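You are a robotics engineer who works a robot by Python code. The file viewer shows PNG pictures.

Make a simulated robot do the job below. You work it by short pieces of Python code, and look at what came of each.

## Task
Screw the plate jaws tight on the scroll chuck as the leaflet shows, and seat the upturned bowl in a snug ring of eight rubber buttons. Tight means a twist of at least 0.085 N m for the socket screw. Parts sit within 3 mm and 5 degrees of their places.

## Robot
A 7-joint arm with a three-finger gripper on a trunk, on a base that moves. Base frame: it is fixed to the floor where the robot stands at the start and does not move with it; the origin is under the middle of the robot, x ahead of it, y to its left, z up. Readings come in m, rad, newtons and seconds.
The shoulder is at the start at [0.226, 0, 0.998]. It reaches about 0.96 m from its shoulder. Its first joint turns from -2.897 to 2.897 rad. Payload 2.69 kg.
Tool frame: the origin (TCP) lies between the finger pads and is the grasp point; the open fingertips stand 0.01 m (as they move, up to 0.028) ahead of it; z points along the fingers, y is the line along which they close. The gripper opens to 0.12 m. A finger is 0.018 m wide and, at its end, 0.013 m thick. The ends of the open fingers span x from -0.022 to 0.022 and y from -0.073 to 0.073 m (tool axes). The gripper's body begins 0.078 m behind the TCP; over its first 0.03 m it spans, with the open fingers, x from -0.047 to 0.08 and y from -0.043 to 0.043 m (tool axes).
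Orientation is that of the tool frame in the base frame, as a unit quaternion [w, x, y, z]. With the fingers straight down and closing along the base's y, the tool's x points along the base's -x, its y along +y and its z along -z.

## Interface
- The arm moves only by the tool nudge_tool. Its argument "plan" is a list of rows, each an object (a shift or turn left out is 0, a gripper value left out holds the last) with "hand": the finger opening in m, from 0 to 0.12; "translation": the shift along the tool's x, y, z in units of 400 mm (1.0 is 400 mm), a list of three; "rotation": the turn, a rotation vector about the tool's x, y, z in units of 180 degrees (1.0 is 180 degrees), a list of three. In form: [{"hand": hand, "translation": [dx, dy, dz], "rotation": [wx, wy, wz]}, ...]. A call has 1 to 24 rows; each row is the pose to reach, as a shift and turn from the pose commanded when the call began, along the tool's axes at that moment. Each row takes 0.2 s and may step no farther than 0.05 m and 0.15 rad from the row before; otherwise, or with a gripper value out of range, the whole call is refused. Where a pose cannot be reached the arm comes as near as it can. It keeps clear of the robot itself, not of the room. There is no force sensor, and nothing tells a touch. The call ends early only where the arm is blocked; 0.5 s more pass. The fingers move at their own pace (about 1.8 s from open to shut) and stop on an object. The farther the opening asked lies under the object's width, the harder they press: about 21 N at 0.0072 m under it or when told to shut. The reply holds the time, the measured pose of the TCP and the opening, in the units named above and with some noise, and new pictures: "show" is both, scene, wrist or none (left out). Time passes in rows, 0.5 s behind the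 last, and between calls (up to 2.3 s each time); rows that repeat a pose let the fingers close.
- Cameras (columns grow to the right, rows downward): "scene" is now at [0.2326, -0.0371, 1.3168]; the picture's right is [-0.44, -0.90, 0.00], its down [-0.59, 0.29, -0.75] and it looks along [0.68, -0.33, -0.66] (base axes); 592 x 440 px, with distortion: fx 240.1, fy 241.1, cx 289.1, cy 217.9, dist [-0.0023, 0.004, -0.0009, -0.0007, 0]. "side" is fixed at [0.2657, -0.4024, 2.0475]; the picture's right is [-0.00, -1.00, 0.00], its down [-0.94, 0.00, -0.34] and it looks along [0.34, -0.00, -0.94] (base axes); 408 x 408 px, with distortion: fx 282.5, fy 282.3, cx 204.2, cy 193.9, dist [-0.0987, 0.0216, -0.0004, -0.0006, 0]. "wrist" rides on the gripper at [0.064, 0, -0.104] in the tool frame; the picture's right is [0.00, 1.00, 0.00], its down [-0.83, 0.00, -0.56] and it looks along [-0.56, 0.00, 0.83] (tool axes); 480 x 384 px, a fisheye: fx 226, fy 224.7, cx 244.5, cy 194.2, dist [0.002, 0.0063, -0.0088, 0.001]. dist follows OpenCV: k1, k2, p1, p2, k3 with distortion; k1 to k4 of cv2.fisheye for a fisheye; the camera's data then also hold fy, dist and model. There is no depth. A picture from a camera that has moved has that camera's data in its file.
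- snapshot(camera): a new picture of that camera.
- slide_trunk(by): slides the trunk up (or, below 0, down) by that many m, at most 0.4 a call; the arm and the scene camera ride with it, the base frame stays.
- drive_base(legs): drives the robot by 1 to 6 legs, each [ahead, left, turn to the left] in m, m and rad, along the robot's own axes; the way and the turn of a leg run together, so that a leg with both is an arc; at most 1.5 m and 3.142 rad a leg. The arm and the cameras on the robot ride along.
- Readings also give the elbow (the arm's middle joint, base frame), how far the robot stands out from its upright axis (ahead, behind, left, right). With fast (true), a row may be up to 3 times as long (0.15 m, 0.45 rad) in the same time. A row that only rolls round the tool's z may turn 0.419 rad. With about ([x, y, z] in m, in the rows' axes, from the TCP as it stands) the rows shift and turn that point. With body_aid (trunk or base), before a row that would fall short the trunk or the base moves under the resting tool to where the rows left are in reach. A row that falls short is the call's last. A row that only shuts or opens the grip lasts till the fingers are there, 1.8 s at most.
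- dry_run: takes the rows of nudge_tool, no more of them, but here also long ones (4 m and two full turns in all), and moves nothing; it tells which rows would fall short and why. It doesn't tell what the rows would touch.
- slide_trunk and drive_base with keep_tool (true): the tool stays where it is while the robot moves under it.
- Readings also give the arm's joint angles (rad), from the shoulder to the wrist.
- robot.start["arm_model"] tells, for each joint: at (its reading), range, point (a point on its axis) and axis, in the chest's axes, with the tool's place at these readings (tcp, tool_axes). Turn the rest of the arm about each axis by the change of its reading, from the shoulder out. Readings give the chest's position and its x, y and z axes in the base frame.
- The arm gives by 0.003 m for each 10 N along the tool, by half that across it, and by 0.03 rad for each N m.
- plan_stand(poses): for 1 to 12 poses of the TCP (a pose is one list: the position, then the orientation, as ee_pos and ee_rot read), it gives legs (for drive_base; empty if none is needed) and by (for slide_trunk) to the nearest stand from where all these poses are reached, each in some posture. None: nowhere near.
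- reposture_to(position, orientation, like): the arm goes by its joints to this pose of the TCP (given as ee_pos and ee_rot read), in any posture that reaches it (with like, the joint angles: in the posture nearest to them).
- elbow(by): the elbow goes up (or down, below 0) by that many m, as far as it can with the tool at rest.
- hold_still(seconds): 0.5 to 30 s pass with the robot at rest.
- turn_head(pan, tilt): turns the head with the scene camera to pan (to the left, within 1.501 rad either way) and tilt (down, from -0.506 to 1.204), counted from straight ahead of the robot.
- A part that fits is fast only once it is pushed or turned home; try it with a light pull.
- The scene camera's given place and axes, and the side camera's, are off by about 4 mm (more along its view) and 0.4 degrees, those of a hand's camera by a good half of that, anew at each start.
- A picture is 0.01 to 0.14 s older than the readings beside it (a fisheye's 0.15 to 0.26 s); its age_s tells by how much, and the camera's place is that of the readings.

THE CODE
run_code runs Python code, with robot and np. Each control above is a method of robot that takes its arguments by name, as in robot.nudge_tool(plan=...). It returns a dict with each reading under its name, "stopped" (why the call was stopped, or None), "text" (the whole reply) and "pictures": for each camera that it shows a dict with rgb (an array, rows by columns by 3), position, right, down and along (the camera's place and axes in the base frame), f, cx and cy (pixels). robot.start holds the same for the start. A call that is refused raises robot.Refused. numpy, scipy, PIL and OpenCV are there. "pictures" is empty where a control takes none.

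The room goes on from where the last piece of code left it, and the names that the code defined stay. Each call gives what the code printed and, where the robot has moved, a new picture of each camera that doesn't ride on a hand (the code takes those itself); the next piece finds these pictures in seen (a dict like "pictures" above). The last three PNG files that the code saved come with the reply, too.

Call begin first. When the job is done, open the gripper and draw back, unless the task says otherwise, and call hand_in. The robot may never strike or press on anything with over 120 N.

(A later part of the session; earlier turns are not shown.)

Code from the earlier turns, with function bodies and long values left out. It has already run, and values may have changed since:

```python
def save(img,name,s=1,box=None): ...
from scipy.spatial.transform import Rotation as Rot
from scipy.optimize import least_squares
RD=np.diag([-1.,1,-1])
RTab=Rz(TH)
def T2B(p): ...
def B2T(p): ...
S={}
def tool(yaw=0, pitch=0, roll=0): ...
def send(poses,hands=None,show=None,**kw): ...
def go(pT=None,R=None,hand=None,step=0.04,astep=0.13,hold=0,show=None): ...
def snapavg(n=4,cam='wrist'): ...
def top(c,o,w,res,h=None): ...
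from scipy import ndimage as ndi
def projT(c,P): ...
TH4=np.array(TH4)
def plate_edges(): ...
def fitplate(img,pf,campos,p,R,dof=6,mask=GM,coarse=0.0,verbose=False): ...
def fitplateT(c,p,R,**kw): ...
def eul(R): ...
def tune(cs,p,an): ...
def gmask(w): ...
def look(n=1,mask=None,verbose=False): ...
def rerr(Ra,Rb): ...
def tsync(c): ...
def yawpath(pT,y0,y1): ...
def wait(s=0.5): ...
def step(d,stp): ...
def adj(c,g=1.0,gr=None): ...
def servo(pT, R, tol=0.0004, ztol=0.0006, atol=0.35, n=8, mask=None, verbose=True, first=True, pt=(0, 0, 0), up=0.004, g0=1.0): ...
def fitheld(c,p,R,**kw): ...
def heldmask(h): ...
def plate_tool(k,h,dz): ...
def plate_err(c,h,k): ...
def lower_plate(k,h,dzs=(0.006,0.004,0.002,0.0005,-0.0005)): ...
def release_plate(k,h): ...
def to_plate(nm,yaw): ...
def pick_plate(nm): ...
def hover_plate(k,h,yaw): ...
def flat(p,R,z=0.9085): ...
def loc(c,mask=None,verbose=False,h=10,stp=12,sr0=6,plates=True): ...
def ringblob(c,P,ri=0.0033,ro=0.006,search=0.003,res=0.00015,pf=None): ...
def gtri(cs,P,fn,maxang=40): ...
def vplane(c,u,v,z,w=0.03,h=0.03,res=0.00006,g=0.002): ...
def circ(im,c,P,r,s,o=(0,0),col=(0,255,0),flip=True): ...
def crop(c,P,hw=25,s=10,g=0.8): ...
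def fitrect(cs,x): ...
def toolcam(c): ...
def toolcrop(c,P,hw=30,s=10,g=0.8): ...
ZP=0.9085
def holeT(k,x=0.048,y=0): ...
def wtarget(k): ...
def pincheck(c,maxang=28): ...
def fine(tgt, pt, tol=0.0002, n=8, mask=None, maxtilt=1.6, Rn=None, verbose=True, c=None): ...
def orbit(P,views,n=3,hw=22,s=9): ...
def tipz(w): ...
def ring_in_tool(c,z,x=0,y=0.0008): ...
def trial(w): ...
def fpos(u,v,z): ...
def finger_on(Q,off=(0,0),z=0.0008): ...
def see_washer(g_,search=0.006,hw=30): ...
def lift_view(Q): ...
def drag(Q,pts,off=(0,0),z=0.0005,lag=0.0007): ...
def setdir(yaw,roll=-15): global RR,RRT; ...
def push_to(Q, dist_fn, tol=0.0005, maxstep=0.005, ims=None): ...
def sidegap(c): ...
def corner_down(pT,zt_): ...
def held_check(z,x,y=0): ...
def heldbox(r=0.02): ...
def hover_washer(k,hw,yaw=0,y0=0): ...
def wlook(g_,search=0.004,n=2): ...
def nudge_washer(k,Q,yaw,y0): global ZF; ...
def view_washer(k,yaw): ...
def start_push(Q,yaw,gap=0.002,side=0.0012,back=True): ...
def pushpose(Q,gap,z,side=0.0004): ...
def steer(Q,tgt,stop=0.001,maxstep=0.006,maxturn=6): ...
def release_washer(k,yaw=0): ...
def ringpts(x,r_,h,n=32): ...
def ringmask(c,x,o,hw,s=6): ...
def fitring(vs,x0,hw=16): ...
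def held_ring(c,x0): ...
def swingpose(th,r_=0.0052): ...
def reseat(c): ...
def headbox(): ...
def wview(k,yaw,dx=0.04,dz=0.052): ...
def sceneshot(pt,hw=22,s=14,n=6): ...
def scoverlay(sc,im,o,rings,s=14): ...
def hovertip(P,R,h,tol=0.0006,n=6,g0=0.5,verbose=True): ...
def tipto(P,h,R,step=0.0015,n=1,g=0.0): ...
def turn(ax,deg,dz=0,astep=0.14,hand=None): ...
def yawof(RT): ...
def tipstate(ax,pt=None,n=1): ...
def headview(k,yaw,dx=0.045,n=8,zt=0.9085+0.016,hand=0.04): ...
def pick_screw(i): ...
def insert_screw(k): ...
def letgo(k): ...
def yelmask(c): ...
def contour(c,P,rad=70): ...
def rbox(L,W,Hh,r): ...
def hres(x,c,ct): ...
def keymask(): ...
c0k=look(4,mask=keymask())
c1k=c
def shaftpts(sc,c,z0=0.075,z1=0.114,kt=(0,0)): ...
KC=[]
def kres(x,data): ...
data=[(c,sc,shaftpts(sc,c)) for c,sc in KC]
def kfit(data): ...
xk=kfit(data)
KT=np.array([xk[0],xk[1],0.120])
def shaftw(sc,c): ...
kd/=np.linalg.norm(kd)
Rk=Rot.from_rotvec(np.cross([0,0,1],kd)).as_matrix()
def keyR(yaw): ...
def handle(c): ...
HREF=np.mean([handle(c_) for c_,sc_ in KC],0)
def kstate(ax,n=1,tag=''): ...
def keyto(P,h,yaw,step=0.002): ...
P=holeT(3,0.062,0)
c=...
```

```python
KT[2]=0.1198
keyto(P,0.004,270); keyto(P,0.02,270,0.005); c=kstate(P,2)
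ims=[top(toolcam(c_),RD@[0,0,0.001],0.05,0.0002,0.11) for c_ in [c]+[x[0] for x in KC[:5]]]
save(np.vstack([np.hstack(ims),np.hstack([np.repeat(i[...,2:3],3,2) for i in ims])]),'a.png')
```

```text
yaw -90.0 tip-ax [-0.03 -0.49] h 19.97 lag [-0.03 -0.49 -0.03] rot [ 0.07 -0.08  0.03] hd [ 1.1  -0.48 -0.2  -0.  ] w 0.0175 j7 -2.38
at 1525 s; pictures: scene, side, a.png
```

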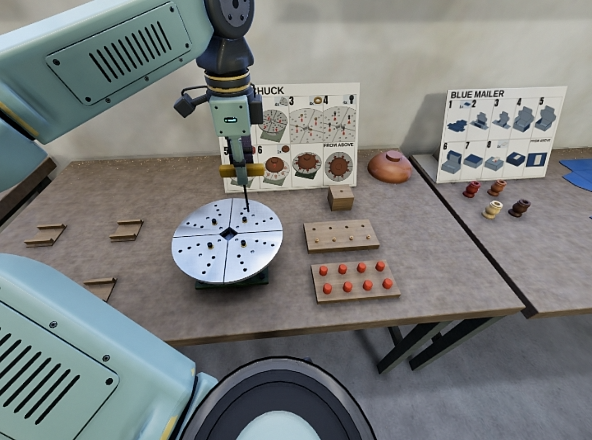

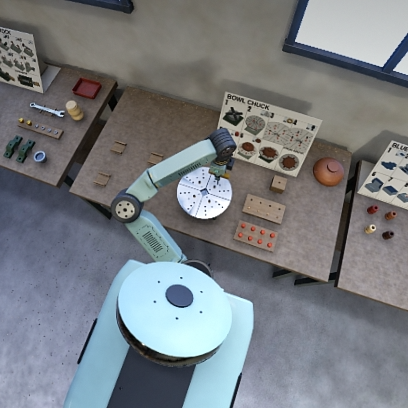

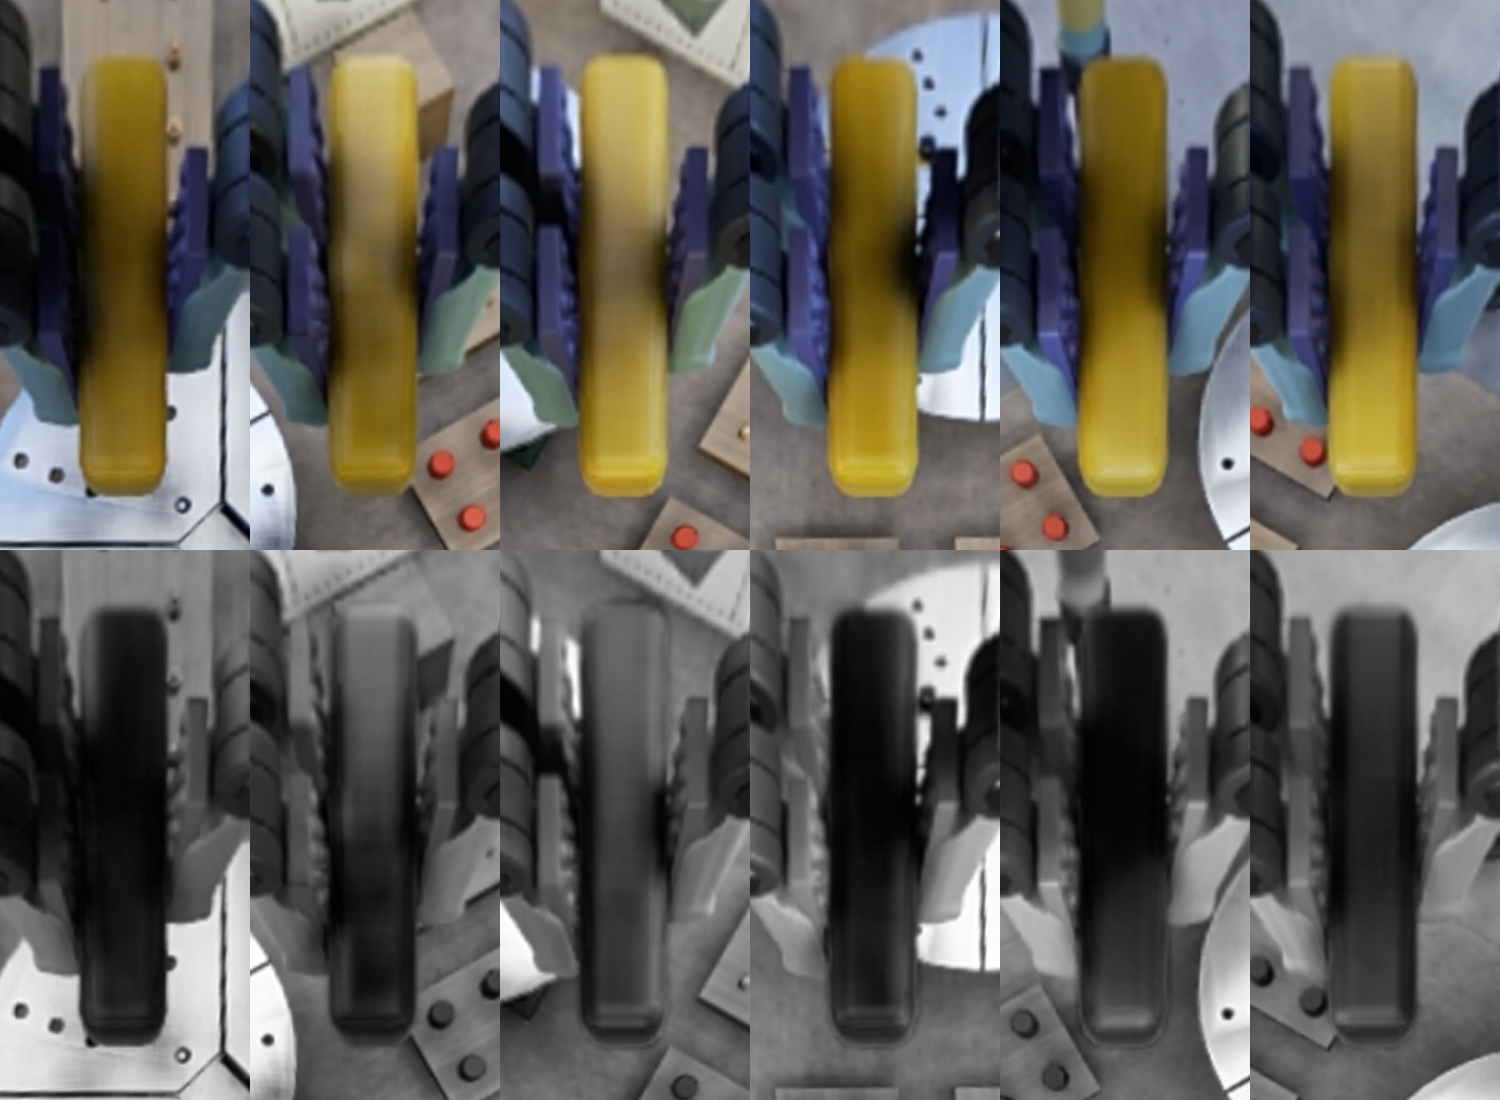

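```python
def handle(c):
    ct=toolcam(c); res=0.0002; im=top(ct,RD@[0,0,0.001],0.04,res,0.11).astype(float); ye=ndi.gaussian_filter(im[...,1]-im[...,2],1.5)
    ny,nx=ye.shape; X=(np.arange(ny)-(ny-1)/2)*res; Y=-(np.arange(nx)-(nx-1)/2)*res; out=[]
    def pk(g):
        i=np.argmax(g); lo=i; hi=i
        while lo>0 and g[lo-1]>0.5*g[i]: lo-=1
        while hi<len(g)-1 and g[hi+1]>0.5*g[i]: hi+=1
        w=g[lo:hi+1]-0.5*g[i]; return (w*np.arange(lo,hi+1)).sum()/w.sum()
    for xa,xb in ((0.028,0.038),(-0.038,-0.028)):
        G=np.gradient(ye[(X>xa)&(X<xb)],axis=1); e=(np.median([pk(g) for g in G])+np.median([pk(-g) for g in G]))/2; out.append(-(e-(nx-1)/2)*res)
    ends=[]
    for y_,sg in ((out[0],-1),(out[1],1)):
        G=sg*np.gradient(ye[:,np.abs(Y-y_)<0.003],axis=0)*((np.abs(X)>0.037)&(np.abs(X)<0.05)&(X*sg<0))[:,None]; ends.append((np.median([pk(g) for g in G.T])-(ny-1)/2)*res)
    return np.array([np.degrees((out[0]-out[1])/0.066),(out[0]+out[1])/2*1e3,ends[0]*1e3,ends[1]*1e3])
hs=np.array([handle(c_) for c_,sc_ in KC]+[handle(c),handle(c1k)]); print(hs); HREF=np.median(hs[:-1],0)
def key_hover(k,yaw,h=0.016,P=None,tol=0.00035):
    P=TH4[k] if P is None else P; R=keyR(yaw); RT=RTab.T@R
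    keyto(P,h+0.004,yaw,0.015); wait(0.5); c=look(mask=keymask()); adj(c,0.6)
    keyto(P,h,yaw,0.004)
    for i in range(10):
        wait(0.5); c=look(mask=keymask()); t=c['T']+c['TR']@KT; e=np.r_[(P-t)[:2],ZP+h-t[2]]; ea=rerr(RT,c['TR'])
        if np.hypot(*e[:2])<tol and np.abs(ea[:2]).max()<0.6: break
        # move the tip, part by shift and part by tilt
        dR=Rot.from_rotvec(T2B(np.radians(ea)*0.4)).as_matrix(); tipB=S['cp']+S['cR']@KT+T2B(e*0.6); Rn=dR@S['cR']
        send([(tipB-Rn@KT,Rn)])
    print(' hover',i,'e',np.round(e*1e3,2),'tilt',np.round(ea,2))
    adj(c,1.0); return c
def key_down(k,h0,h1,stp=0.001,lagmax=0.0014,ax=None):
    ax=TH4[k] if ax is None else ax
    h=(B2T(S['cp']+S['cR']@KT))[2]-ZP; go(B2T(S['cp'])+[0,0,h0-h],step=0.002); h=h0
    while True:
        c=kstate(ax)
        if c['lag'][2]>lagmax or h<=h1+1e-6: return c
        h-=stp; go(B2T(S['cp'])-[0,0,stp])
c=key_hover(3,270); c=key_down(3,0.013,0.004)
```

```text
[[  0.1212   0.4385  44.2919 -43.0996]
 [  0.0661   0.2177  44.2876 -43.8296]
 [  0.1344   0.2846  44.3011 -43.0026]
 [ -0.0808   0.437   44.2914 -43.0876]
 [  0.1005   0.4638  44.2634 -43.3983]
 [  0.8372   0.0751  44.2507 -43.4729]
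 [  1.595   -0.4036  44.1215 -43.3538]
 [  0.1671   0.4394  44.281  -43.4367]]
 hover 0 e [ 0.02 -0.06 -0.03] tilt [-0.07  0.06 -0.03]
 yaw -90.0 tip-ax [-0.01 -0.04] h 12.36 lag [ 0.01 -0.1  -0.64] rot [-0.   -0.03  0.01] hd [ 1.49 -0.7  -0.16 -0.1 ] w 0.0175 j7 -2.37
 yaw -90.0 tip-ax [ 0.02 -0.08] h 11.16 lag [ 0.04 -0.13 -0.84] rot [ 0.02 -0.02  0.  ] hd [ 1.46 -0.68 -0.19 -0.08] w 0.0175 j7 -2.37
 yaw -90.0 tip-ax [ 1.03 -0.18] h 11.17 lag [ 1.05 -0.24  0.17] rot [ 0.02 -0.02  0.01] hd [ 1.52 -0.74 -0.15 -0.04] w 0.0175 j7 -2.37
 yaw -90.0 tip-ax [1.16 0.76] h 11.22 lag [1.18 0.7  1.22] rot [-0.09 -0.05  0.02] hd [ 1.48 -0.73 -0.19 -0.1 ] w 0.0175 j7 -2.37
 yaw -90.0 tip-ax [1.14 0.77] h 11.17 lag [1.15 0.71 2.17] rot [-0.04 -0.12  0.01] hd [ 1.45 -0.68 -0.16 -0.06] w 0.0175 j7 -2.37
at 1532 s; pictures: scene, side
```

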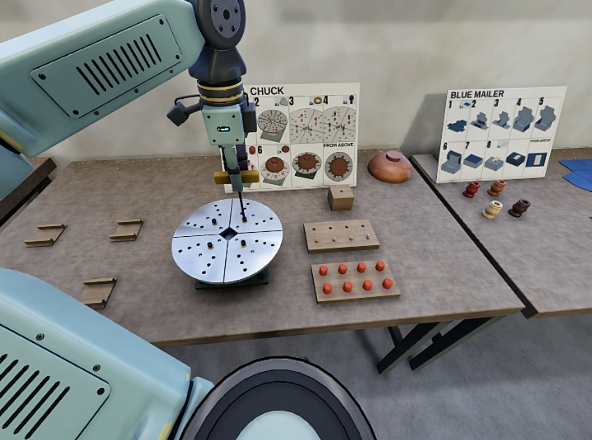

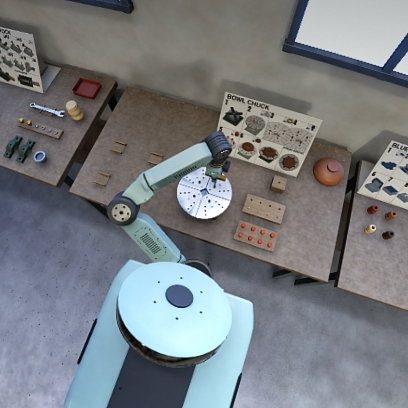

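```python
def key_align(P,yaw,h,tol=0.0003,n=10):
    RT=RTab.T@keyR(yaw)
    for i in range(n):
        wait(0.5); c=look(mask=keymask()); t=c['T']+c['TR']@KT; e=np.r_[(P-t)[:2],ZP+h-t[2]]; ea=rerr(RT,c['TR'])
        if np.hypot(*e[:2])<tol and abs(e[2])<0.0006 and np.abs(ea[:2]).max()<0.7 and abs(ea[2])<1: break
        dR=Rot.from_rotvec(T2B(np.radians(ea)*[0.4,0.4,0.8])).as_matrix(); tipB=S['cp']+S['cR']@KT+T2B(e*0.6); Rn=dR@S['cR']
        send([(tipB-Rn@KT,Rn)])
    print(' align',i,'e',np.round(e*1e3,2),'tilt',np.round(ea,2)); adj(c,1.0); return c
def key_try(P,yaw,htop,depth=0.0025):
    c=key_align(P,yaw,htop+0.0012); t=B2T(S['cp']+S['cR']@KT); go(B2T(S['cp'])+[0,0,ZP+htop-depth-t[2]],step=0.004); return kstate(P)
def key_up(htop):
    t=B2T(S['cp']+S['cR']@KT); go(B2T(S['cp'])+[0,0,ZP+htop+0.0016-t[2]],step=0.002)
for j in range(3):
    key_up(0.0112); c=key_try(TH4[3],270,0.0112)
    if c['tip'][2]-ZP<0.0098: break
sc,im,o=sceneshot(KT,hw=16,s=24,n=8); save(im,'a.png')
```

```text
align 1 e [ 0.01  0.02 -0.48] tilt [-0.08  0.06 -0.03]
 yaw -90.0 tip-ax [0.16 0.96] h 11.04 lag [0.17 0.98 2.34] rot [ 0.06 -0.18  0.02] hd [ 1.48 -0.71 -0.17 -0.06] w 0.0175 j7 -2.37
 align 1 e [ 0.05  0.1  -0.57] tilt [-0.09  0.07 -0.03]
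 yaw -90.0 tip-ax [-0.71  0.16] h 8.06 lag [-0.65  0.26 -0.64] rot [-0.29  0.43 -0.03] hd [ 1.53 -0.73 -0.16 -0.12] w 0.0175 j7 -2.37
at 1539 s; pictures: scene, side, a.png
```

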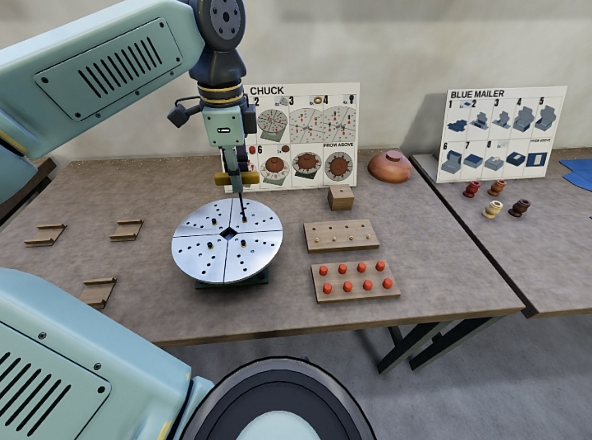

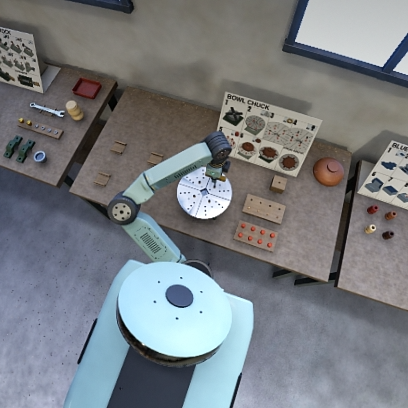

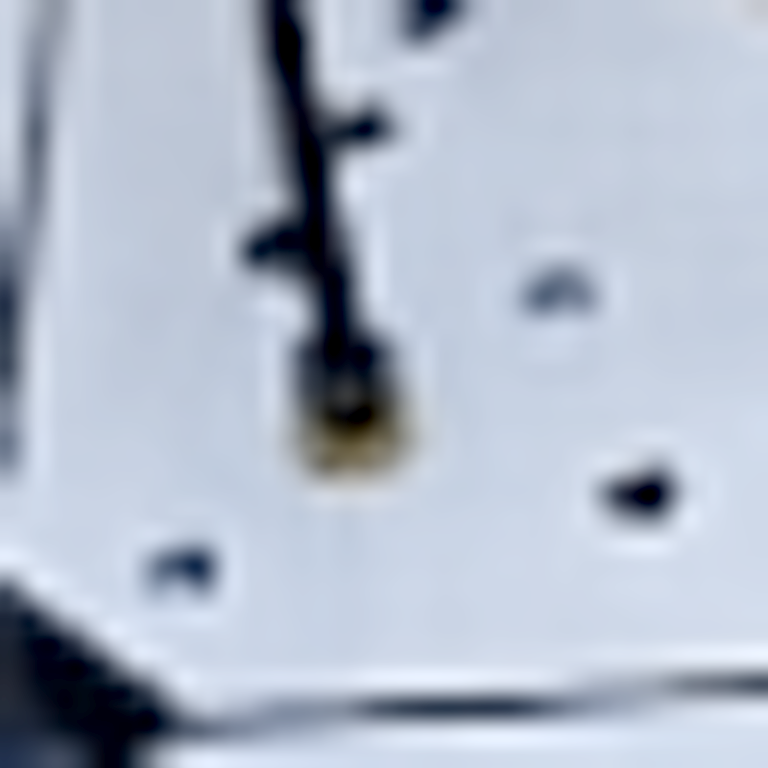

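```python
for i in range(5):
    go(B2T(S['cp'])-[0,0,0.001]); c=kstate(TH4[3])
    if c['lag'][2]>0.0009: break
AX=TH4[3]+np.r_[(B2T(S['cp']+S['cR']@KT)-TH4[3])[:2],0]
for i in range(3):
    turn(AX,-30,-0.001*30/360); c=kstate(TH4[3])
```

```text
yaw -90.0 tip-ax [-0.7   0.16] h 7.52 lag [-0.65  0.27 -0.18] rot [-0.24  0.28 -0.03] hd [ 1.52 -0.73 -0.15 -0.1 ] w 0.0175 j7 -2.38
 yaw -90.0 tip-ax [-0.67  0.18] h 7.50 lag [-0.62  0.28  0.8 ] rot [-0.26  0.27 -0.03] hd [ 1.54 -0.74 -0.17 -0.07] w 0.0175 j7 -2.38
 yaw -90.0 tip-ax [-0.63  0.15] h 7.49 lag [-0.57  0.26  1.79] rot [-0.19  0.4  -0.02] hd [ 1.53 -0.76 -0.13 -0.06] w 0.0175 j7 -2.38
 yaw -119.9 tip-ax [-0.43  0.45] h 7.63 lag [-0.38  0.56  2.01] rot [-0.11  0.55  0.05] hd [-0.1   0.2  -0.19 -0.08] w 0.0175 j7 -1.90
 yaw -149.9 tip-ax [-0.41  0.65] h 7.39 lag [-0.35  0.75  1.86] rot [0.02 0.35 0.03] hd [-0.06  0.11 -0.14  0.09] w 0.0175 j7 -1.40
 yaw 180.0 tip-ax [-0.18  0.77] h 7.20 lag [-0.13  0.87  1.75] rot [ 0.24  0.32 -0.05] hd [-0.02  0.06 -0.17  0.04] w 0.0175 j7 -0.87
at 1547 s; pictures: scene, side
```

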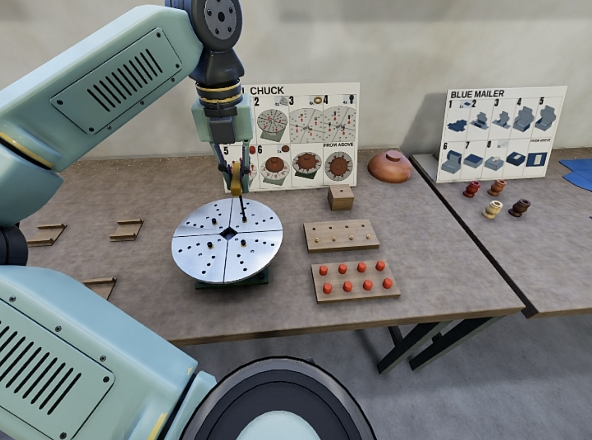

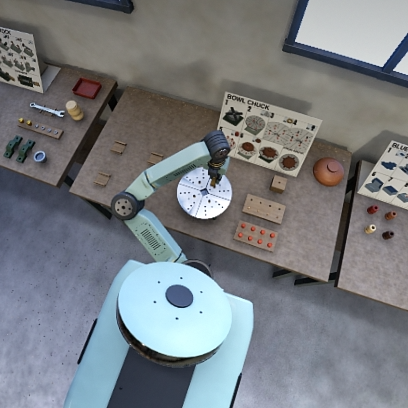

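```python
PITCH=0.001
def stroke(k,deg,stp=30,pre=0.0012,twmax=2.8):
    global AX
    done=0; c=None
    while done<deg-1e-6:
        d=min(stp,deg-done)
        if S['q'][6]+np.radians(d)>2.97: break
        AX=B2T(S['cp']+S['cR']@KT)
        turn(AX,-d,-PITCH*d/360); done+=d; c=kstate(TH4[k],tag='%3d'%done)
        S['cp']=S['cp']+T2B(np.r_[0.25*c['lag'][:2],0])
        # keep the commanded tip on the thread and the key upright, with a light preload
        tipB=S['cp']+S['cR']@KT; e=np.r_[(TH4[k]-B2T(tipB))[:2]*0.3,np.clip(c['lag'][2]-pre,-0.0005,0.0005)*0.6]
        ea=rerr(RTab.T@keyR(c['yaw']),c['TR']); ea[2]=0; Rn=Rot.from_rotvec(T2B(np.radians(ea)*0.3)).as_matrix()@S['cR']
        if abs(c['hd'][0])>twmax or S['w']>0.0187: print('resistance'); return done,c,True
        send([(tipB+T2B(e)-Rn@KT,Rn)])
    return done,c,False
d,c,res_=stroke(3,210)
```

```text
30 yaw 150.2 tip-ax [-0.03  0.63] h 7.24 lag [0.02 0.74 1.87] rot [ 0.15 -0.12  0.19] hd [-0.05  0.02 -0.11  0.01] w 0.0175 j7 -0.34
 60 yaw 119.9 tip-ax [0.11 0.39] h 7.08 lag [0.14 0.33 1.5 ] rot [ 0.26 -0.02 -0.08] hd [-0.02  0.04 -0.17 -0.09] w 0.0175 j7 0.19
 90 yaw 90.1 tip-ax [0.15 0.29] h 6.89 lag [0.15 0.19 1.21] rot [ 0.08 -0.05  0.09] hd [ 0.02 -0.01 -0.15 -0.1 ] w 0.0175 j7 0.70
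120 yaw 60.0 tip-ax [0.3  0.06] h 6.91 lag [ 0.27 -0.04  1.3 ] rot [-0.05  0.05 -0.01] hd [-0.06  0.02 -0.12 -0.09] w 0.0175 j7 1.23
150 yaw 29.8 tip-ax [ 0.08 -0.16] h 6.78 lag [ 0.01 -0.22  1.2 ] rot [ 0.    0.07 -0.19] hd [-0.61  0.31 -0.95 -0.41] w 0.0175 j7 1.73
180 yaw -0.2 tip-ax [-0.04 -0.27] h 6.64 lag [-0.09 -0.28  1.14] rot [-0.23 -0.13 -0.19] hd [-0.51  0.32 -0.17 -0.46] w 0.0175 j7 2.27
210 yaw -30.0 tip-ax [-0.36 -0.12] h 6.77 lag [-0.38 -0.08  1.39] rot [-0.19 -0.06  0.01] hd [-0.02  0.08 -1.06 -0.47] w 0.0175 j7 2.77
at 1561 s; pictures: scene, side
```

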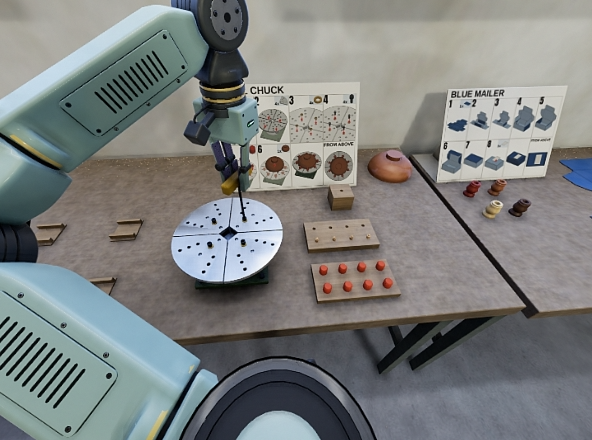

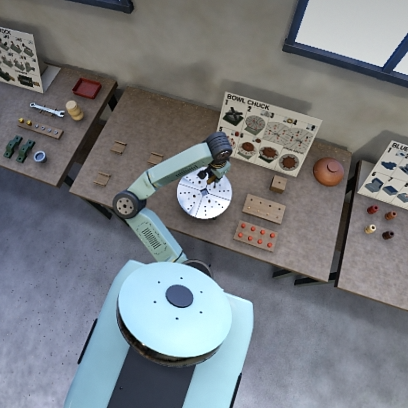

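```python
KT[1]=-0.00128
SOCK={k:TH4[k]+np.array([-0.00015,0.0002,0]) for k in range(4)}
def stroke(k,deg,stp=30,pre=0.0012,twmax=2.8,quiet=False):
    done=0; c=None; log=[]
    while done<deg-1e-6:
        d=min(stp,deg-done)
        if S['q'][6]+np.radians(d)>2.97: break
        AX=B2T(S['cp']+S['cR']@KT)
        turn(AX,-d,-PITCH*d/360); done+=d; c=kstate(SOCK[k],tag='%3d'%done); KLOG.append((k,c['yaw'],c['tip'].copy(),c['hd'].copy(),c['rot'].copy(),S['w']))
        if abs(c['hd'][0])>twmax or S['w']>0.0187: print('resistance'); return done,c,True
        S['cp']=S['cp']+T2B(np.r_[0.25*c['lag'][:2],0])
        tipB=S['cp']+S['cR']@KT; e=np.r_[(SOCK[k]-B2T(tipB))[:2]*0.3,np.clip(c['lag'][2]-pre,-0.0005,0.0005)*0.6]
        ea=rerr(RTab.T@keyR(c['yaw']),c['TR']); ea[2]=0; Rn=Rot.from_rotvec(T2B(np.radians(ea)*0.3)).as_matrix()@S['cR']
        send([(tipB+T2B(e)-Rn@KT,Rn)])
    return done,c,False
KLOG=[]
def key_out(back=2.5,up=0.009):
    AX=B2T(S['cp']+S['cR']@KT); turn(AX,back); go(B2T(S['cp'])+[0,0,up],step=0.002)
def key_in(k,yaw,htop,tries=10):
    offs=[0,0,4,4,-4,-4,8,8,-8,12,-12,0]
    for j in range(tries):
        c=key_try(SOCK[k],yaw+offs[j],htop)
        if c['tip'][2]-ZP<htop-0.0014: break
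        key_up(htop)
    else: raise RuntimeError('key did not enter')
    for i in range(5):
        go(B2T(S['cp'])-[0,0,0.001]); c=kstate(SOCK[k])
        if c['lag'][2]>0.0007 and c['tip'][2]-ZP<htop-0.003: return c
    raise RuntimeError('no bottom')
def rewind(k,c,back=300):
    hb=c['tip'][2]-ZP; y=c['yaw']; key_out(); AX=B2T(S['cp']+S['cR']@KT); turn(AX,back); yaw=(y+2.5+back+60)%360-60
    wait(0.5); adj(look(mask=keymask()),0.7); keyto(SOCK[k],hb+0.0036+0.002,yaw); return key_in(k,yaw,hb+0.0036)
c=rewind(3,c); d,c,res_=stroke(3,300)
if not res_: c=rewind(3,c); d,c,res_=stroke(3,300)
```

```text
align 2 e [-0.02 -0.12 -0.34] tilt [-0.04 -0.15 -0.08]
 yaw -87.4 tip-ax [-0.23 -0.08] h 7.83 lag [-0.25 -0.2  -0.03] rot [0.02 0.08 0.  ] hd [ 1.52 -0.72 -0.13 -0.16] w 0.0175 j7 -2.40
 yaw -87.4 tip-ax [-0.28 -0.09] h 6.72 lag [-0.3  -0.22 -0.15] rot [0.01 0.04 0.01] hd [ 1.52 -0.73 -0.12 -0.16] w 0.0175 j7 -2.40
 yaw -87.4 tip-ax [-0.22 -0.02] h 6.70 lag [-0.24 -0.15  0.83] rot [ 0.03 -0.05 -0.01] hd [ 1.51 -0.73 -0.12 -0.16] w 0.0175 j7 -2.41
 30 yaw -117.5 tip-ax [-0.04  0.24] h 6.78 lag [-0.06  0.12  0.99] rot [ 0.39  0.1  -0.13] hd [-0.07  0.2  -0.17 -0.23] w 0.0175 j7 -1.94
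 60 yaw -147.5 tip-ax [-0.02  0.12] h 6.55 lag [-0.02  0.02  0.97] rot [ 0.38 -0.15 -0.13] hd [-0.15  0.18 -0.13  0.02] w 0.0175 j7 -1.44
 90 yaw -177.5 tip-ax [0.03 0.18] h 6.36 lag [0.04 0.1  1.01] rot [ 0.26 -0.03 -0.09] hd [-0.05  0.1  -0.17  0.03] w 0.0175 j7 -0.90
120 yaw 152.5 tip-ax [0.04 0.07] h 6.29 lag [0.03 0.   1.13] rot [ 0.22  0.03 -0.08] hd [-0.1   0.09 -0.07  0.03] w 0.0175 j7 -0.40
150 yaw 122.3 tip-ax [ 0.25 -0.18] h 6.16 lag [ 0.24 -0.23  1.13] rot [ 0.5 -0.3 -0.3] hd [ 0.02  0.01 -0.05 -0.16] w 0.0175 j7 0.14
180 yaw 92.5 tip-ax [ 0.14 -0.27] h 6.01 lag [ 0.09 -0.27  1.11] rot [ 0.47 -0.29 -0.17] hd [-0.04  0.01 -0.06 -0.17] w 0.0175 j7 0.65
210 yaw 62.6 tip-ax [ 0.12 -0.36] h 6.04 lag [ 0.07 -0.31  1.27] rot [ 0.31 -0.25 -0.01] hd [-0.02 -0.01 -0.08 -0.09] w 0.0175 j7 1.18
240 yaw 32.4 tip-ax [-0.07 -0.51] h 5.98 lag [-0.12 -0.42  1.25] rot [ 0.25 -0.33 -0.19] hd [-0.33  0.13 -0.14 -0.55] w 0.0175 j7 1.68
270 yaw 2.4 tip-ax [-0.46 -0.71] h 5.75 lag [-0.47 -0.57  1.07] rot [ 0.03 -0.11 -0.22] hd [-0.56  0.28 -0.91 -0.59] w 0.0175 j7 2.22
300 yaw -27.5 tip-ax [-0.78 -0.25] h 5.88 lag [-0.71 -0.06  1.37] rot [ 0.15 -0.27 -0.1 ] hd [ 0.    0.03 -1.38 -0.58] w 0.0175 j7 2.72
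 align 1 e [-0.06  0.05  0.32] tilt [ 0.15 -0.05 -0.11]
 yaw -84.8 tip-ax [-0.59  0.37] h 8.28 lag [-0.65  0.43  1.3 ] rot [ 0.43 -0.08  0.04] hd [ 1.57 -0.75 -0.06 -0.31] w 0.0175 j7 -2.45
 align 9 e [-0.71  0.51  0.35] tilt [-0.07  0.19  0.17]
 yaw -85.1 tip-ax [-0.52  0.53] h 7.62 lag [-1.23  1.04  0.64] rot [-0.05  0.42  0.04] hd [ 1.55 -0.75 -0.06 -0.28] w 0.0175 j7 -2.45
 yaw -85.1 tip-ax [-0.53  0.5 ] h 6.72 lag [-1.24  1.02  0.73] rot [-0.05  0.32  0.05] hd [ 1.55 -0.74 -0.03 -0.31] w 0.0175 j7 -2.45
 yaw -85.1 tip-ax [-0.53  0.52] h 5.83 lag [-1.24  1.04  0.85] rot [-0.06  0.29  0.04] hd [ 1.55 -0.76 -0.05 -0.29] w 0.0175 j7 -2.45
 30 yaw -115.0 tip-ax [-0.13  0.76] h 6.06 lag [-0.84  1.28  1.16] rot [0.14 0.37 0.2 ] hd [ 0.04  0.1  -0.08 -0.39] w 0.0175 j7 -1.98
 60 yaw -144.8 tip-ax [0.06 0.9 ] h 5.84 lag [-0.29  1.04  1.05] rot [0.08 0.1  0.31] hd [-0.14  0.06 -0.06 -0.27] w 0.0175 j7 -1.49
 90 yaw -174.7 tip-ax [0.23 0.46] h 5.67 lag [0.04 0.38 1.05] rot [0.18 0.12 0.43] hd [-0.11  0.04 -0.12 -0.12] w 0.0175 j7 -0.95
120 yaw 154.9 tip-ax [-0.12  0.2 ] h 5.50 lag [-0.26  0.08  1.05] rot [ 0.24 -0.01  0.01] hd [-0.11  0.06 -0.13  0.02] w 0.0175 j7 -0.43
150 yaw 124.8 tip-ax [-0.29  0.06] h 5.42 lag [-0.35 -0.04  1.14] rot [ 0.05  0.11 -0.08] hd [-0.01  0.04 -0.16 -0.06] w 0.0175 j7 0.11
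180 yaw 95.2 tip-ax [-0.39  0.27] h 5.25 lag [-0.37  0.21  1.09] rot [0.12 0.14 0.34] hd [-0.03  0.05 -0.19 -0.28] w 0.0175 j7 0.60
210 yaw 65.1 tip-ax [-0.06  0.25] h 5.26 lag [0.02 0.17 1.25] rot [0.08 0.1  0.3 ] hd [-0.03  0.03 -0.14  0.01] w 0.0175 j7 1.13
240 yaw 34.9 tip-ax [-0.77 -1.  ] h 5.18 lag [-0.72 -1.09  1.22] rot [-0.06  0.25  0.09] hd [-0.38  0.17 -0.13 -0.76] w 0.0175 j7 1.67
270 yaw 5.0 tip-ax [-1.22 -0.45] h 4.98 lag [-1.06 -0.31  1.1 ] rot [0.23 0.33 0.18] hd [-0.55  0.29 -0.73 -0.91] w 0.0175 j7 2.16
300 yaw -25.2 tip-ax [-1.39  0.24] h 5.13 lag [-1.09  0.39  1.39] rot [ 0.01  0.27 -0.  ] hd [-0.07  0.1  -1.39 -0.8 ] w 0.0175 j7 2.67
at 1647 s; pictures: scene, side
```

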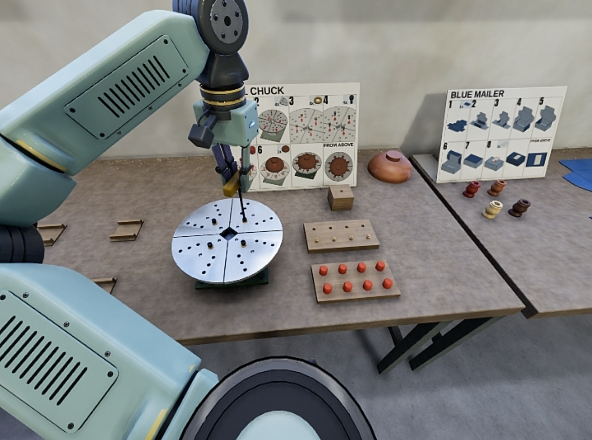

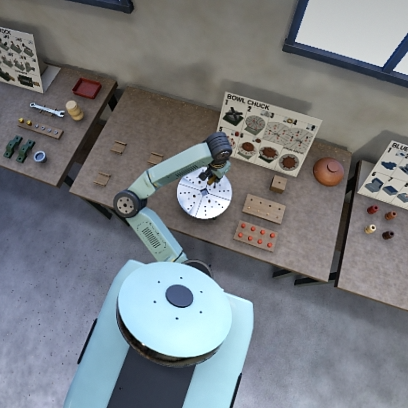

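```python
def refit(k,n,g=0.7):
    global Rk
    A=[];b=[]
    for kk,y,t,hd,rot,w in KLOG[-n:]:
        RT=RTab.T@tool(y); A.append(np.c_[RT[:2,:2],np.eye(2)]); b.append((t-SOCK[k])[:2])
    A=np.concatenate(A); b=np.concatenate(b); x=np.linalg.solve(A.T@A+np.diag([0.3,0.3,1,1]),A.T@b)
    KT[:2]-=g*x[:2]; SOCK[k][:2]+=g*x[2:]; kd=np.array([KT[0]/0.11,KT[1]/0.11,1]); kd/=np.linalg.norm(kd); Rk=Rot.from_rotvec(np.cross([0,0,1],kd)).as_matrix()
    print('refit',np.round(x*1e3,2),'KT',KT*1e3,'sock-TH',(SOCK[k]-TH4[k])*1e3)
def stroke(k,deg,stp=30,pre=0.0010,twmax=2.8,gi=0.12):
    done=0; c=None
    while done<deg-1e-6:
        d=min(stp,deg-done)
        if S['q'][6]+np.radians(d)>2.97: break
        AX=B2T(S['cp']+S['cR']@KT)
        turn(AX,-d,-PITCH*d/360); done+=d; c=kstate(SOCK[k],tag='%3d'%done); KLOG.append((k,c['yaw'],c['tip'].copy(),c['hd'].copy(),c['rot'].copy(),S['w']))
        if abs(c['hd'][0])>twmax or S['w']>0.0187: print('resistance'); return done,c,True
        g=gi*d/30
        S['cp']=S['cp']+T2B(np.r_[g*c['lag'][:2],0])
        tipB=S['cp']+S['cR']@KT; e=np.r_[(SOCK[k]-B2T(tipB))[:2]*0.3*d/30,np.clip(c['lag'][2]-pre,-0.0005,0.0005)*0.6]
        ea=rerr(RTab.T@keyR(c['yaw']),c['TR']); ea[2]=0; Rn=Rot.from_rotvec(T2B(np.radians(ea)*0.2*d/30)).as_matrix()@S['cR']
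        send([(tipB+T2B(e)-Rn@KT,Rn)])
    return done,c,False
def key_up(htop):
    t=B2T(S['cp']+S['cR']@KT); go(B2T(S['cp'])+[0,0,ZP+htop+0.0022-t[2]],step=0.002)
def key_in(k,yaw,htop,tries=12):
    offs=[0,0,0,4,4,-4,-4,8,8,-8,12,-12,0]
    for j in range(tries):
        c=key_try(SOCK[k],yaw+offs[j],htop)
        if c['tip'][2]-ZP<htop-0.0009: break
        key_up(htop)
    else: raise RuntimeError('key did not enter')
    for i in range(5):
        if c['lag'][2]>0.0007 and c['tip'][2]-ZP<htop-0.003: return c
        go(B2T(S['cp'])-[0,0,0.001]); c=kstate(SOCK[k])
    if c['tip'][2]-ZP<htop-0.003: return c
    raise RuntimeError('no bottom')
refit(3,10)
c=rewind(3,c); d,c,res_=stroke(3,300,stp=15)
```

```text
refit [ 0.49 -0.27 -0.44  0.22] KT [ -0.9777  -1.0942 119.8   ] sock-TH [-0.4609  0.3539  0.    ]
 align 6 e [-0.17 -0.1   0.11] tilt [ 0.05 -0.12  0.32]
 yaw -83.0 tip-ax [ 0.52 -0.19] h 8.95 lag [ 0.36 -0.3   2.73] rot [-0.14  0.03 -0.02] hd [ 1.52 -0.69  0.39  3.88] w 0.0178 j7 -2.47
 align 9 e [0.28 0.18 0.26] tilt [ 0.32  0.01 -0.18]
 yaw -83.0 tip-ax [-0.31 -0.15] h 8.90 lag [-0.03  0.03  2.68] rot [ 0.22 -0.02 -0.54] hd [ 1.35 -0.74  0.36  3.94] w 0.0178 j7 -2.48
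 align 3 e [ 0.26  0.07 -0.21] tilt [ 0.07 -0.37 -0.15]
 yaw -82.5 tip-ax [-0.   -0.03] h 8.89 lag [0.26 0.04 2.67] rot [-0.07 -0.05  0.  ] hd [ 1.4  -0.72  0.39  3.86] w 0.0178 j7 -2.48
 align 1 e [-0.05 -0.04 -0.54] tilt [-0.1  -0.2   0.82]
 yaw -79.5 tip-ax [0.07 0.12] h 8.95 lag [0.02 0.09 2.72] rot [-0.22 -0.04 -0.01] hd [-0.15  0.19  0.43  3.84] w 0.0178 j7 -2.55
 align 2 e [-0.09 -0.19  0.14] tilt [ 0.13  0.16 -0.17]
 yaw -78.5 tip-ax [0.15 0.22] h 8.89 lag [0.06 0.02 2.67] rot [ 0.01 -0.25  0.01] hd [-0.2   0.24  0.43  3.76] w 0.0178 j7 -2.57
 align 3 e [-0.13 -0.14 -0.54] tilt [-0.01 -0.02  0.02]
 yaw -86.7 tip-ax [0.11 0.12] h 8.91 lag [-0.02 -0.02  2.68] rot [ 0.08 -0.2  -0.03] hd [ 1.47 -0.73  0.38  3.65] w 0.0178 j7 -2.44
 align 0 e [-0.13 -0.14  0.57] tilt [-0.01 -0.12  0.04]
 yaw -86.7 tip-ax [0.11 0.1 ] h 8.82 lag [-0.01 -0.04  2.6 ] rot [ 0.2  -0.16  0.01] hd [ 1.42 -0.7   0.36  3.64] w 0.0178 j7 -2.44
 align 2 e [-0.03 -0.26 -0.16] tilt [-0.09  0.18  0.42]
 yaw -75.1 tip-ax [-0.01  0.23] h 8.87 lag [-0.03 -0.03  2.64] rot [ 0.12 -0.03 -0.  ] hd [-0.12  0.21  0.37  3.45] w 0.0178 j7 -2.62
 align 1 e [ 0.05 -0.19  0.2 ] tilt [-0.29 -0.   -0.07]
 yaw -74.6 tip-ax [-0.08  0.17] h 8.85 lag [-0.03 -0.01  2.62] rot [-0.26 -0.09  0.01] hd [-0.14  0.17  0.45  3.5 ] w 0.0178 j7 -2.63
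 align 3 e [ 0.07 -0.2  -0.57] tilt [-0.13 -0.09  0.2 ]
 yaw -90.9 tip-ax [-0.07  0.26] h 8.83 lag [0.   0.05 2.61] rot [ 0.04 -0.19 -0.02] hd [ 1.11 -0.56  0.36  3.59] w 0.0178 j7 -2.38
 align 3 e [ 0.1  -0.12  0.2 ] tilt [-0.11 -0.    0.1 ]
 yaw -70.8 tip-ax [-0.05  0.1 ] h 8.87 lag [ 0.05 -0.01  2.65] rot [ 0.03  0.15 -0.  ] hd [-0.12  0.16  0.45  3.54] w 0.0178 j7 -2.68
 align 3 e [-0.06 -0.16 -0.43] tilt [-0.18  0.08 -0.4 ]
 yaw -94.3 tip-ax [ 0.36 -0.06] h 8.87 lag [ 0.3  -0.22  2.64] rot [ 0.13  0.01 -0.01] hd [ 1.38 -0.65  0.25  3.82] w 0.0178 j7 -2.32
Traceback (most recent call last):
  File "code141", line 38, in <module>
    c=rewind(3,c); d,c,res_=stroke(3,300,stp=15)
  File "code140", line 32, in rewind
    wait(0.5); adj(look(mask=keymask()),0.7); keyto(SOCK[k],hb+0.0036+0.002,yaw); return key_in(k,yaw,hb+0.0036)
                                                                                         ~~~~~~^^^^^^^^^^^^^^^^^
  File "code141", line 31, in key_in
    else: raise RuntimeError('key did not enter')
          ^^^^^^^^^^^^^^^^^^^^^^^^^^^^^^^^^^^^^^^
RuntimeError: key did not enter
at 1724 s; pictures: scene, side
```

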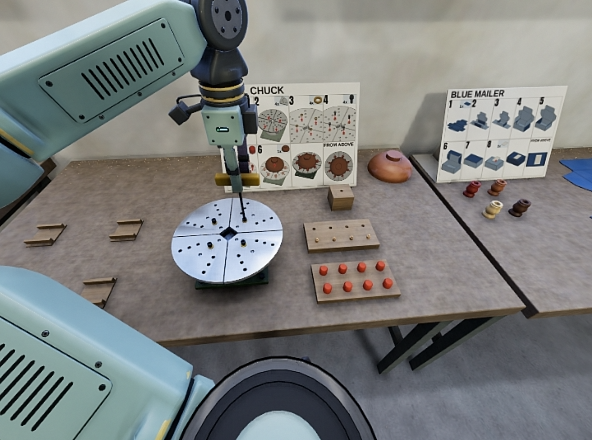

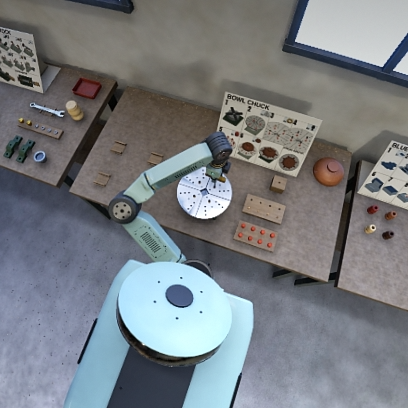

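```python
c=kstate(SOCK[3],3)
sc,im,o=sceneshot([0,0,0.07],hw=32,s=12,n=8)
ims=[top(toolcam(c_),RD@[0,0,0.001],0.05,0.0002,0.11) for c_ in [KC[5][0],c]]
save(im,'a.png'); save(np.hstack(ims),'b.png',1.5)
```

```text
yaw -94.3 tip-ax [ 0.42 -0.03] h 9.48 lag [ 0.36 -0.19 -1.44] rot [-0.18 -0.1  -0.03] hd [ 1.3  -0.58  0.36  3.8 ] w 0.0178 j7 -2.32
at 1725 s; pictures: scene, side, a.png, b.png
```

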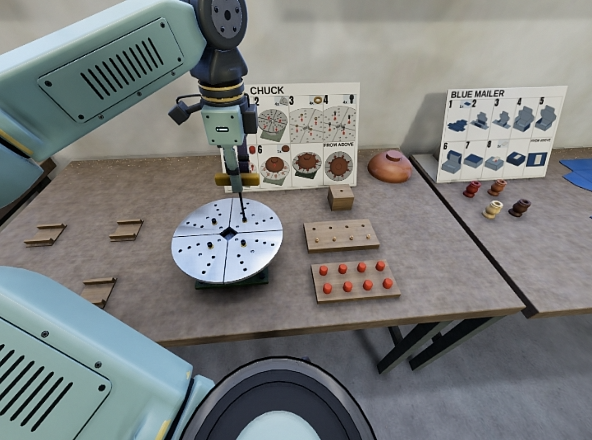

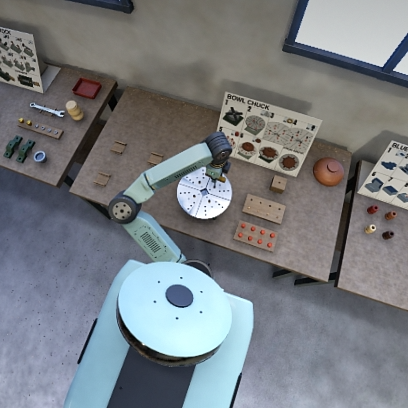

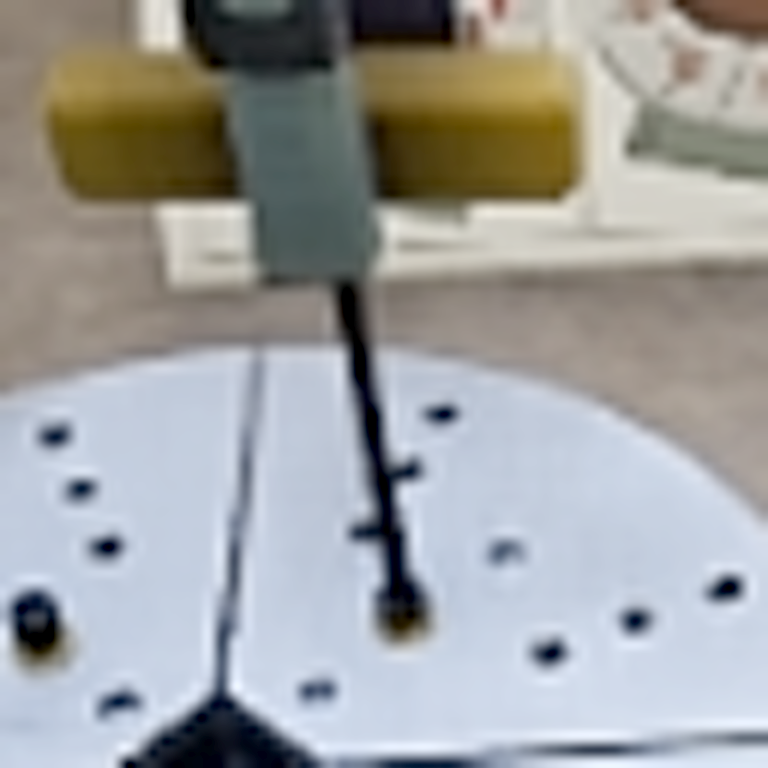

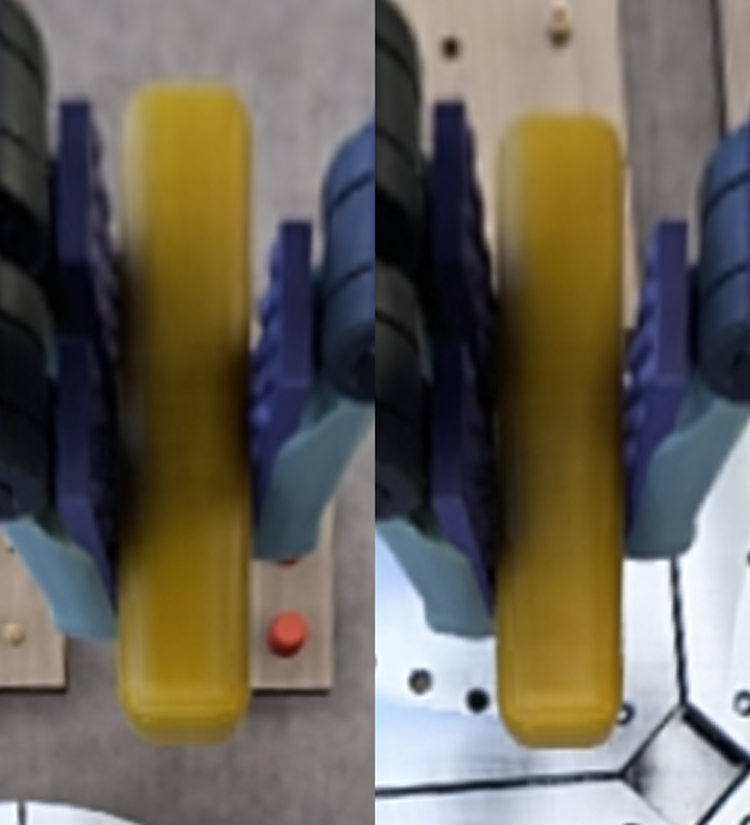

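```python
for dg in (1,1,1,1,-1,-1,-1,-1,-1,-1):
    AX=B2T(S['cp']+S['cR']@KT); turn(AX,dg); c=kstate(SOCK[3])
```

```text
yaw -93.5 tip-ax [ 0.41 -0.12] h 9.49 lag [ 0.35 -0.28 -1.44] rot [-0.11 -0.07 -0.19] hd [ 1.37 -0.62  0.4   3.78] w 0.0178 j7 -2.33
 yaw -92.4 tip-ax [ 0.37 -0.18] h 9.42 lag [ 0.31 -0.34 -1.51] rot [ 0.04 -0.08 -0.18] hd [ 1.26 -0.56  0.4   3.75] w 0.0178 j7 -2.35
 yaw -91.4 tip-ax [ 0.33 -0.22] h 9.25 lag [ 0.27 -0.38 -1.68] rot [ 0.08 -0.12 -0.1 ] hd [-0.64  0.51  0.37  3.83] w 0.0178 j7 -2.37
 yaw -90.3 tip-ax [ 0.3  -0.25] h 9.31 lag [ 0.24 -0.41 -1.62] rot [-0.13 -0.09 -0.09] hd [ 1.38 -0.66  0.35  3.82] w 0.0178 j7 -2.38
 yaw -91.3 tip-ax [ 0.31 -0.27] h 9.73 lag [ 0.25 -0.43 -1.2 ] rot [-0.32 -0.03 -0.06] hd [ 1.34 -0.65  0.34  3.81] w 0.0178 j7 -2.37
 yaw -92.4 tip-ax [ 0.24 -0.31] h 9.65 lag [ 0.18 -0.47 -1.27] rot [ 0.01 -0.08 -0.1 ] hd [ 1.36 -0.66  0.35  3.84] w 0.0178 j7 -2.35
 yaw -93.3 tip-ax [ 0.27 -0.21] h 9.73 lag [ 0.21 -0.37 -1.19] rot [-0.22 -0.01 -0.07] hd [ 1.33 -0.62  0.39  3.86] w 0.0178 j7 -2.33
 yaw -94.3 tip-ax [ 0.25 -0.23] h 9.64 lag [ 0.19 -0.39 -1.29] rot [-0.14 -0.01 -0.09] hd [ 1.34 -0.63  0.34  3.81] w 0.0178 j7 -2.32
 yaw -95.3 tip-ax [ 0.27 -0.21] h 9.61 lag [ 0.21 -0.37 -1.32] rot [-0.16  0.01 -0.05] hd [ 1.3  -0.6   0.36  3.8 ] w 0.0178 j7 -2.30
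 yaw -96.3 tip-ax [ 0.27 -0.24] h 9.66 lag [ 0.21 -0.4  -1.26] rot [ 0.01  0.17 -0.04] hd [-1.13  0.79  0.29  3.84] w 0.0178 j7 -2.29
at 1735 s; pictures: scene, side
```

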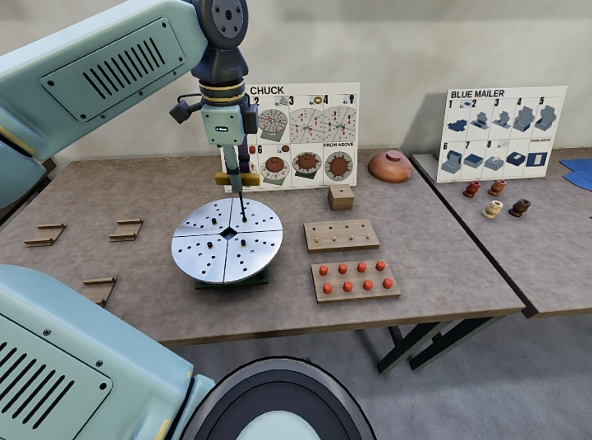

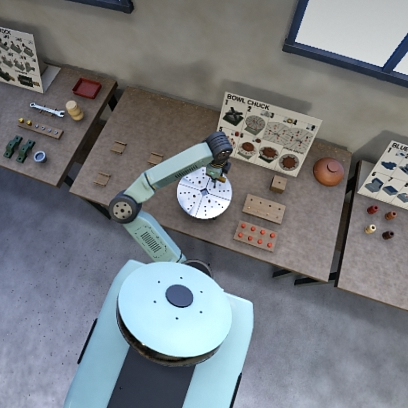

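```python
for i in range(4):
    go(B2T(S['cp'])+[0,0,0.0007]); c=kstate(SOCK[3])
    if c['lag'][2]<-0.0025: break
```

```text
yaw -96.3 tip-ax [ 0.3 -0.2] h 9.77 lag [ 0.24 -0.36 -1.86] rot [-0.08  0.16 -0.04] hd [ 0.31 -0.04  0.36  3.78] w 0.0178 j7 -2.29
 yaw -96.3 tip-ax [ 0.34 -0.23] h 9.89 lag [ 0.28 -0.39 -2.43] rot [-0.11  0.16 -0.04] hd [-0.8   0.6   0.38  3.85] w 0.0178 j7 -2.29
 yaw -96.3 tip-ax [ 0.26 -0.2 ] h 10.99 lag [ 0.2  -0.37 -2.04] rot [-0.15  0.13 -0.05] hd [-1.14  0.8   0.37  3.81] w 0.0178 j7 -2.29
 yaw -96.3 tip-ax [ 0.61 -0.26] h 13.04 lag [ 0.55 -0.42 -0.68] rot [-0.16  0.01 -0.06] hd [-0.97  0.7   0.36  3.81] w 0.0178 j7 -2.28
at 1739 s; pictures: scene, side
```

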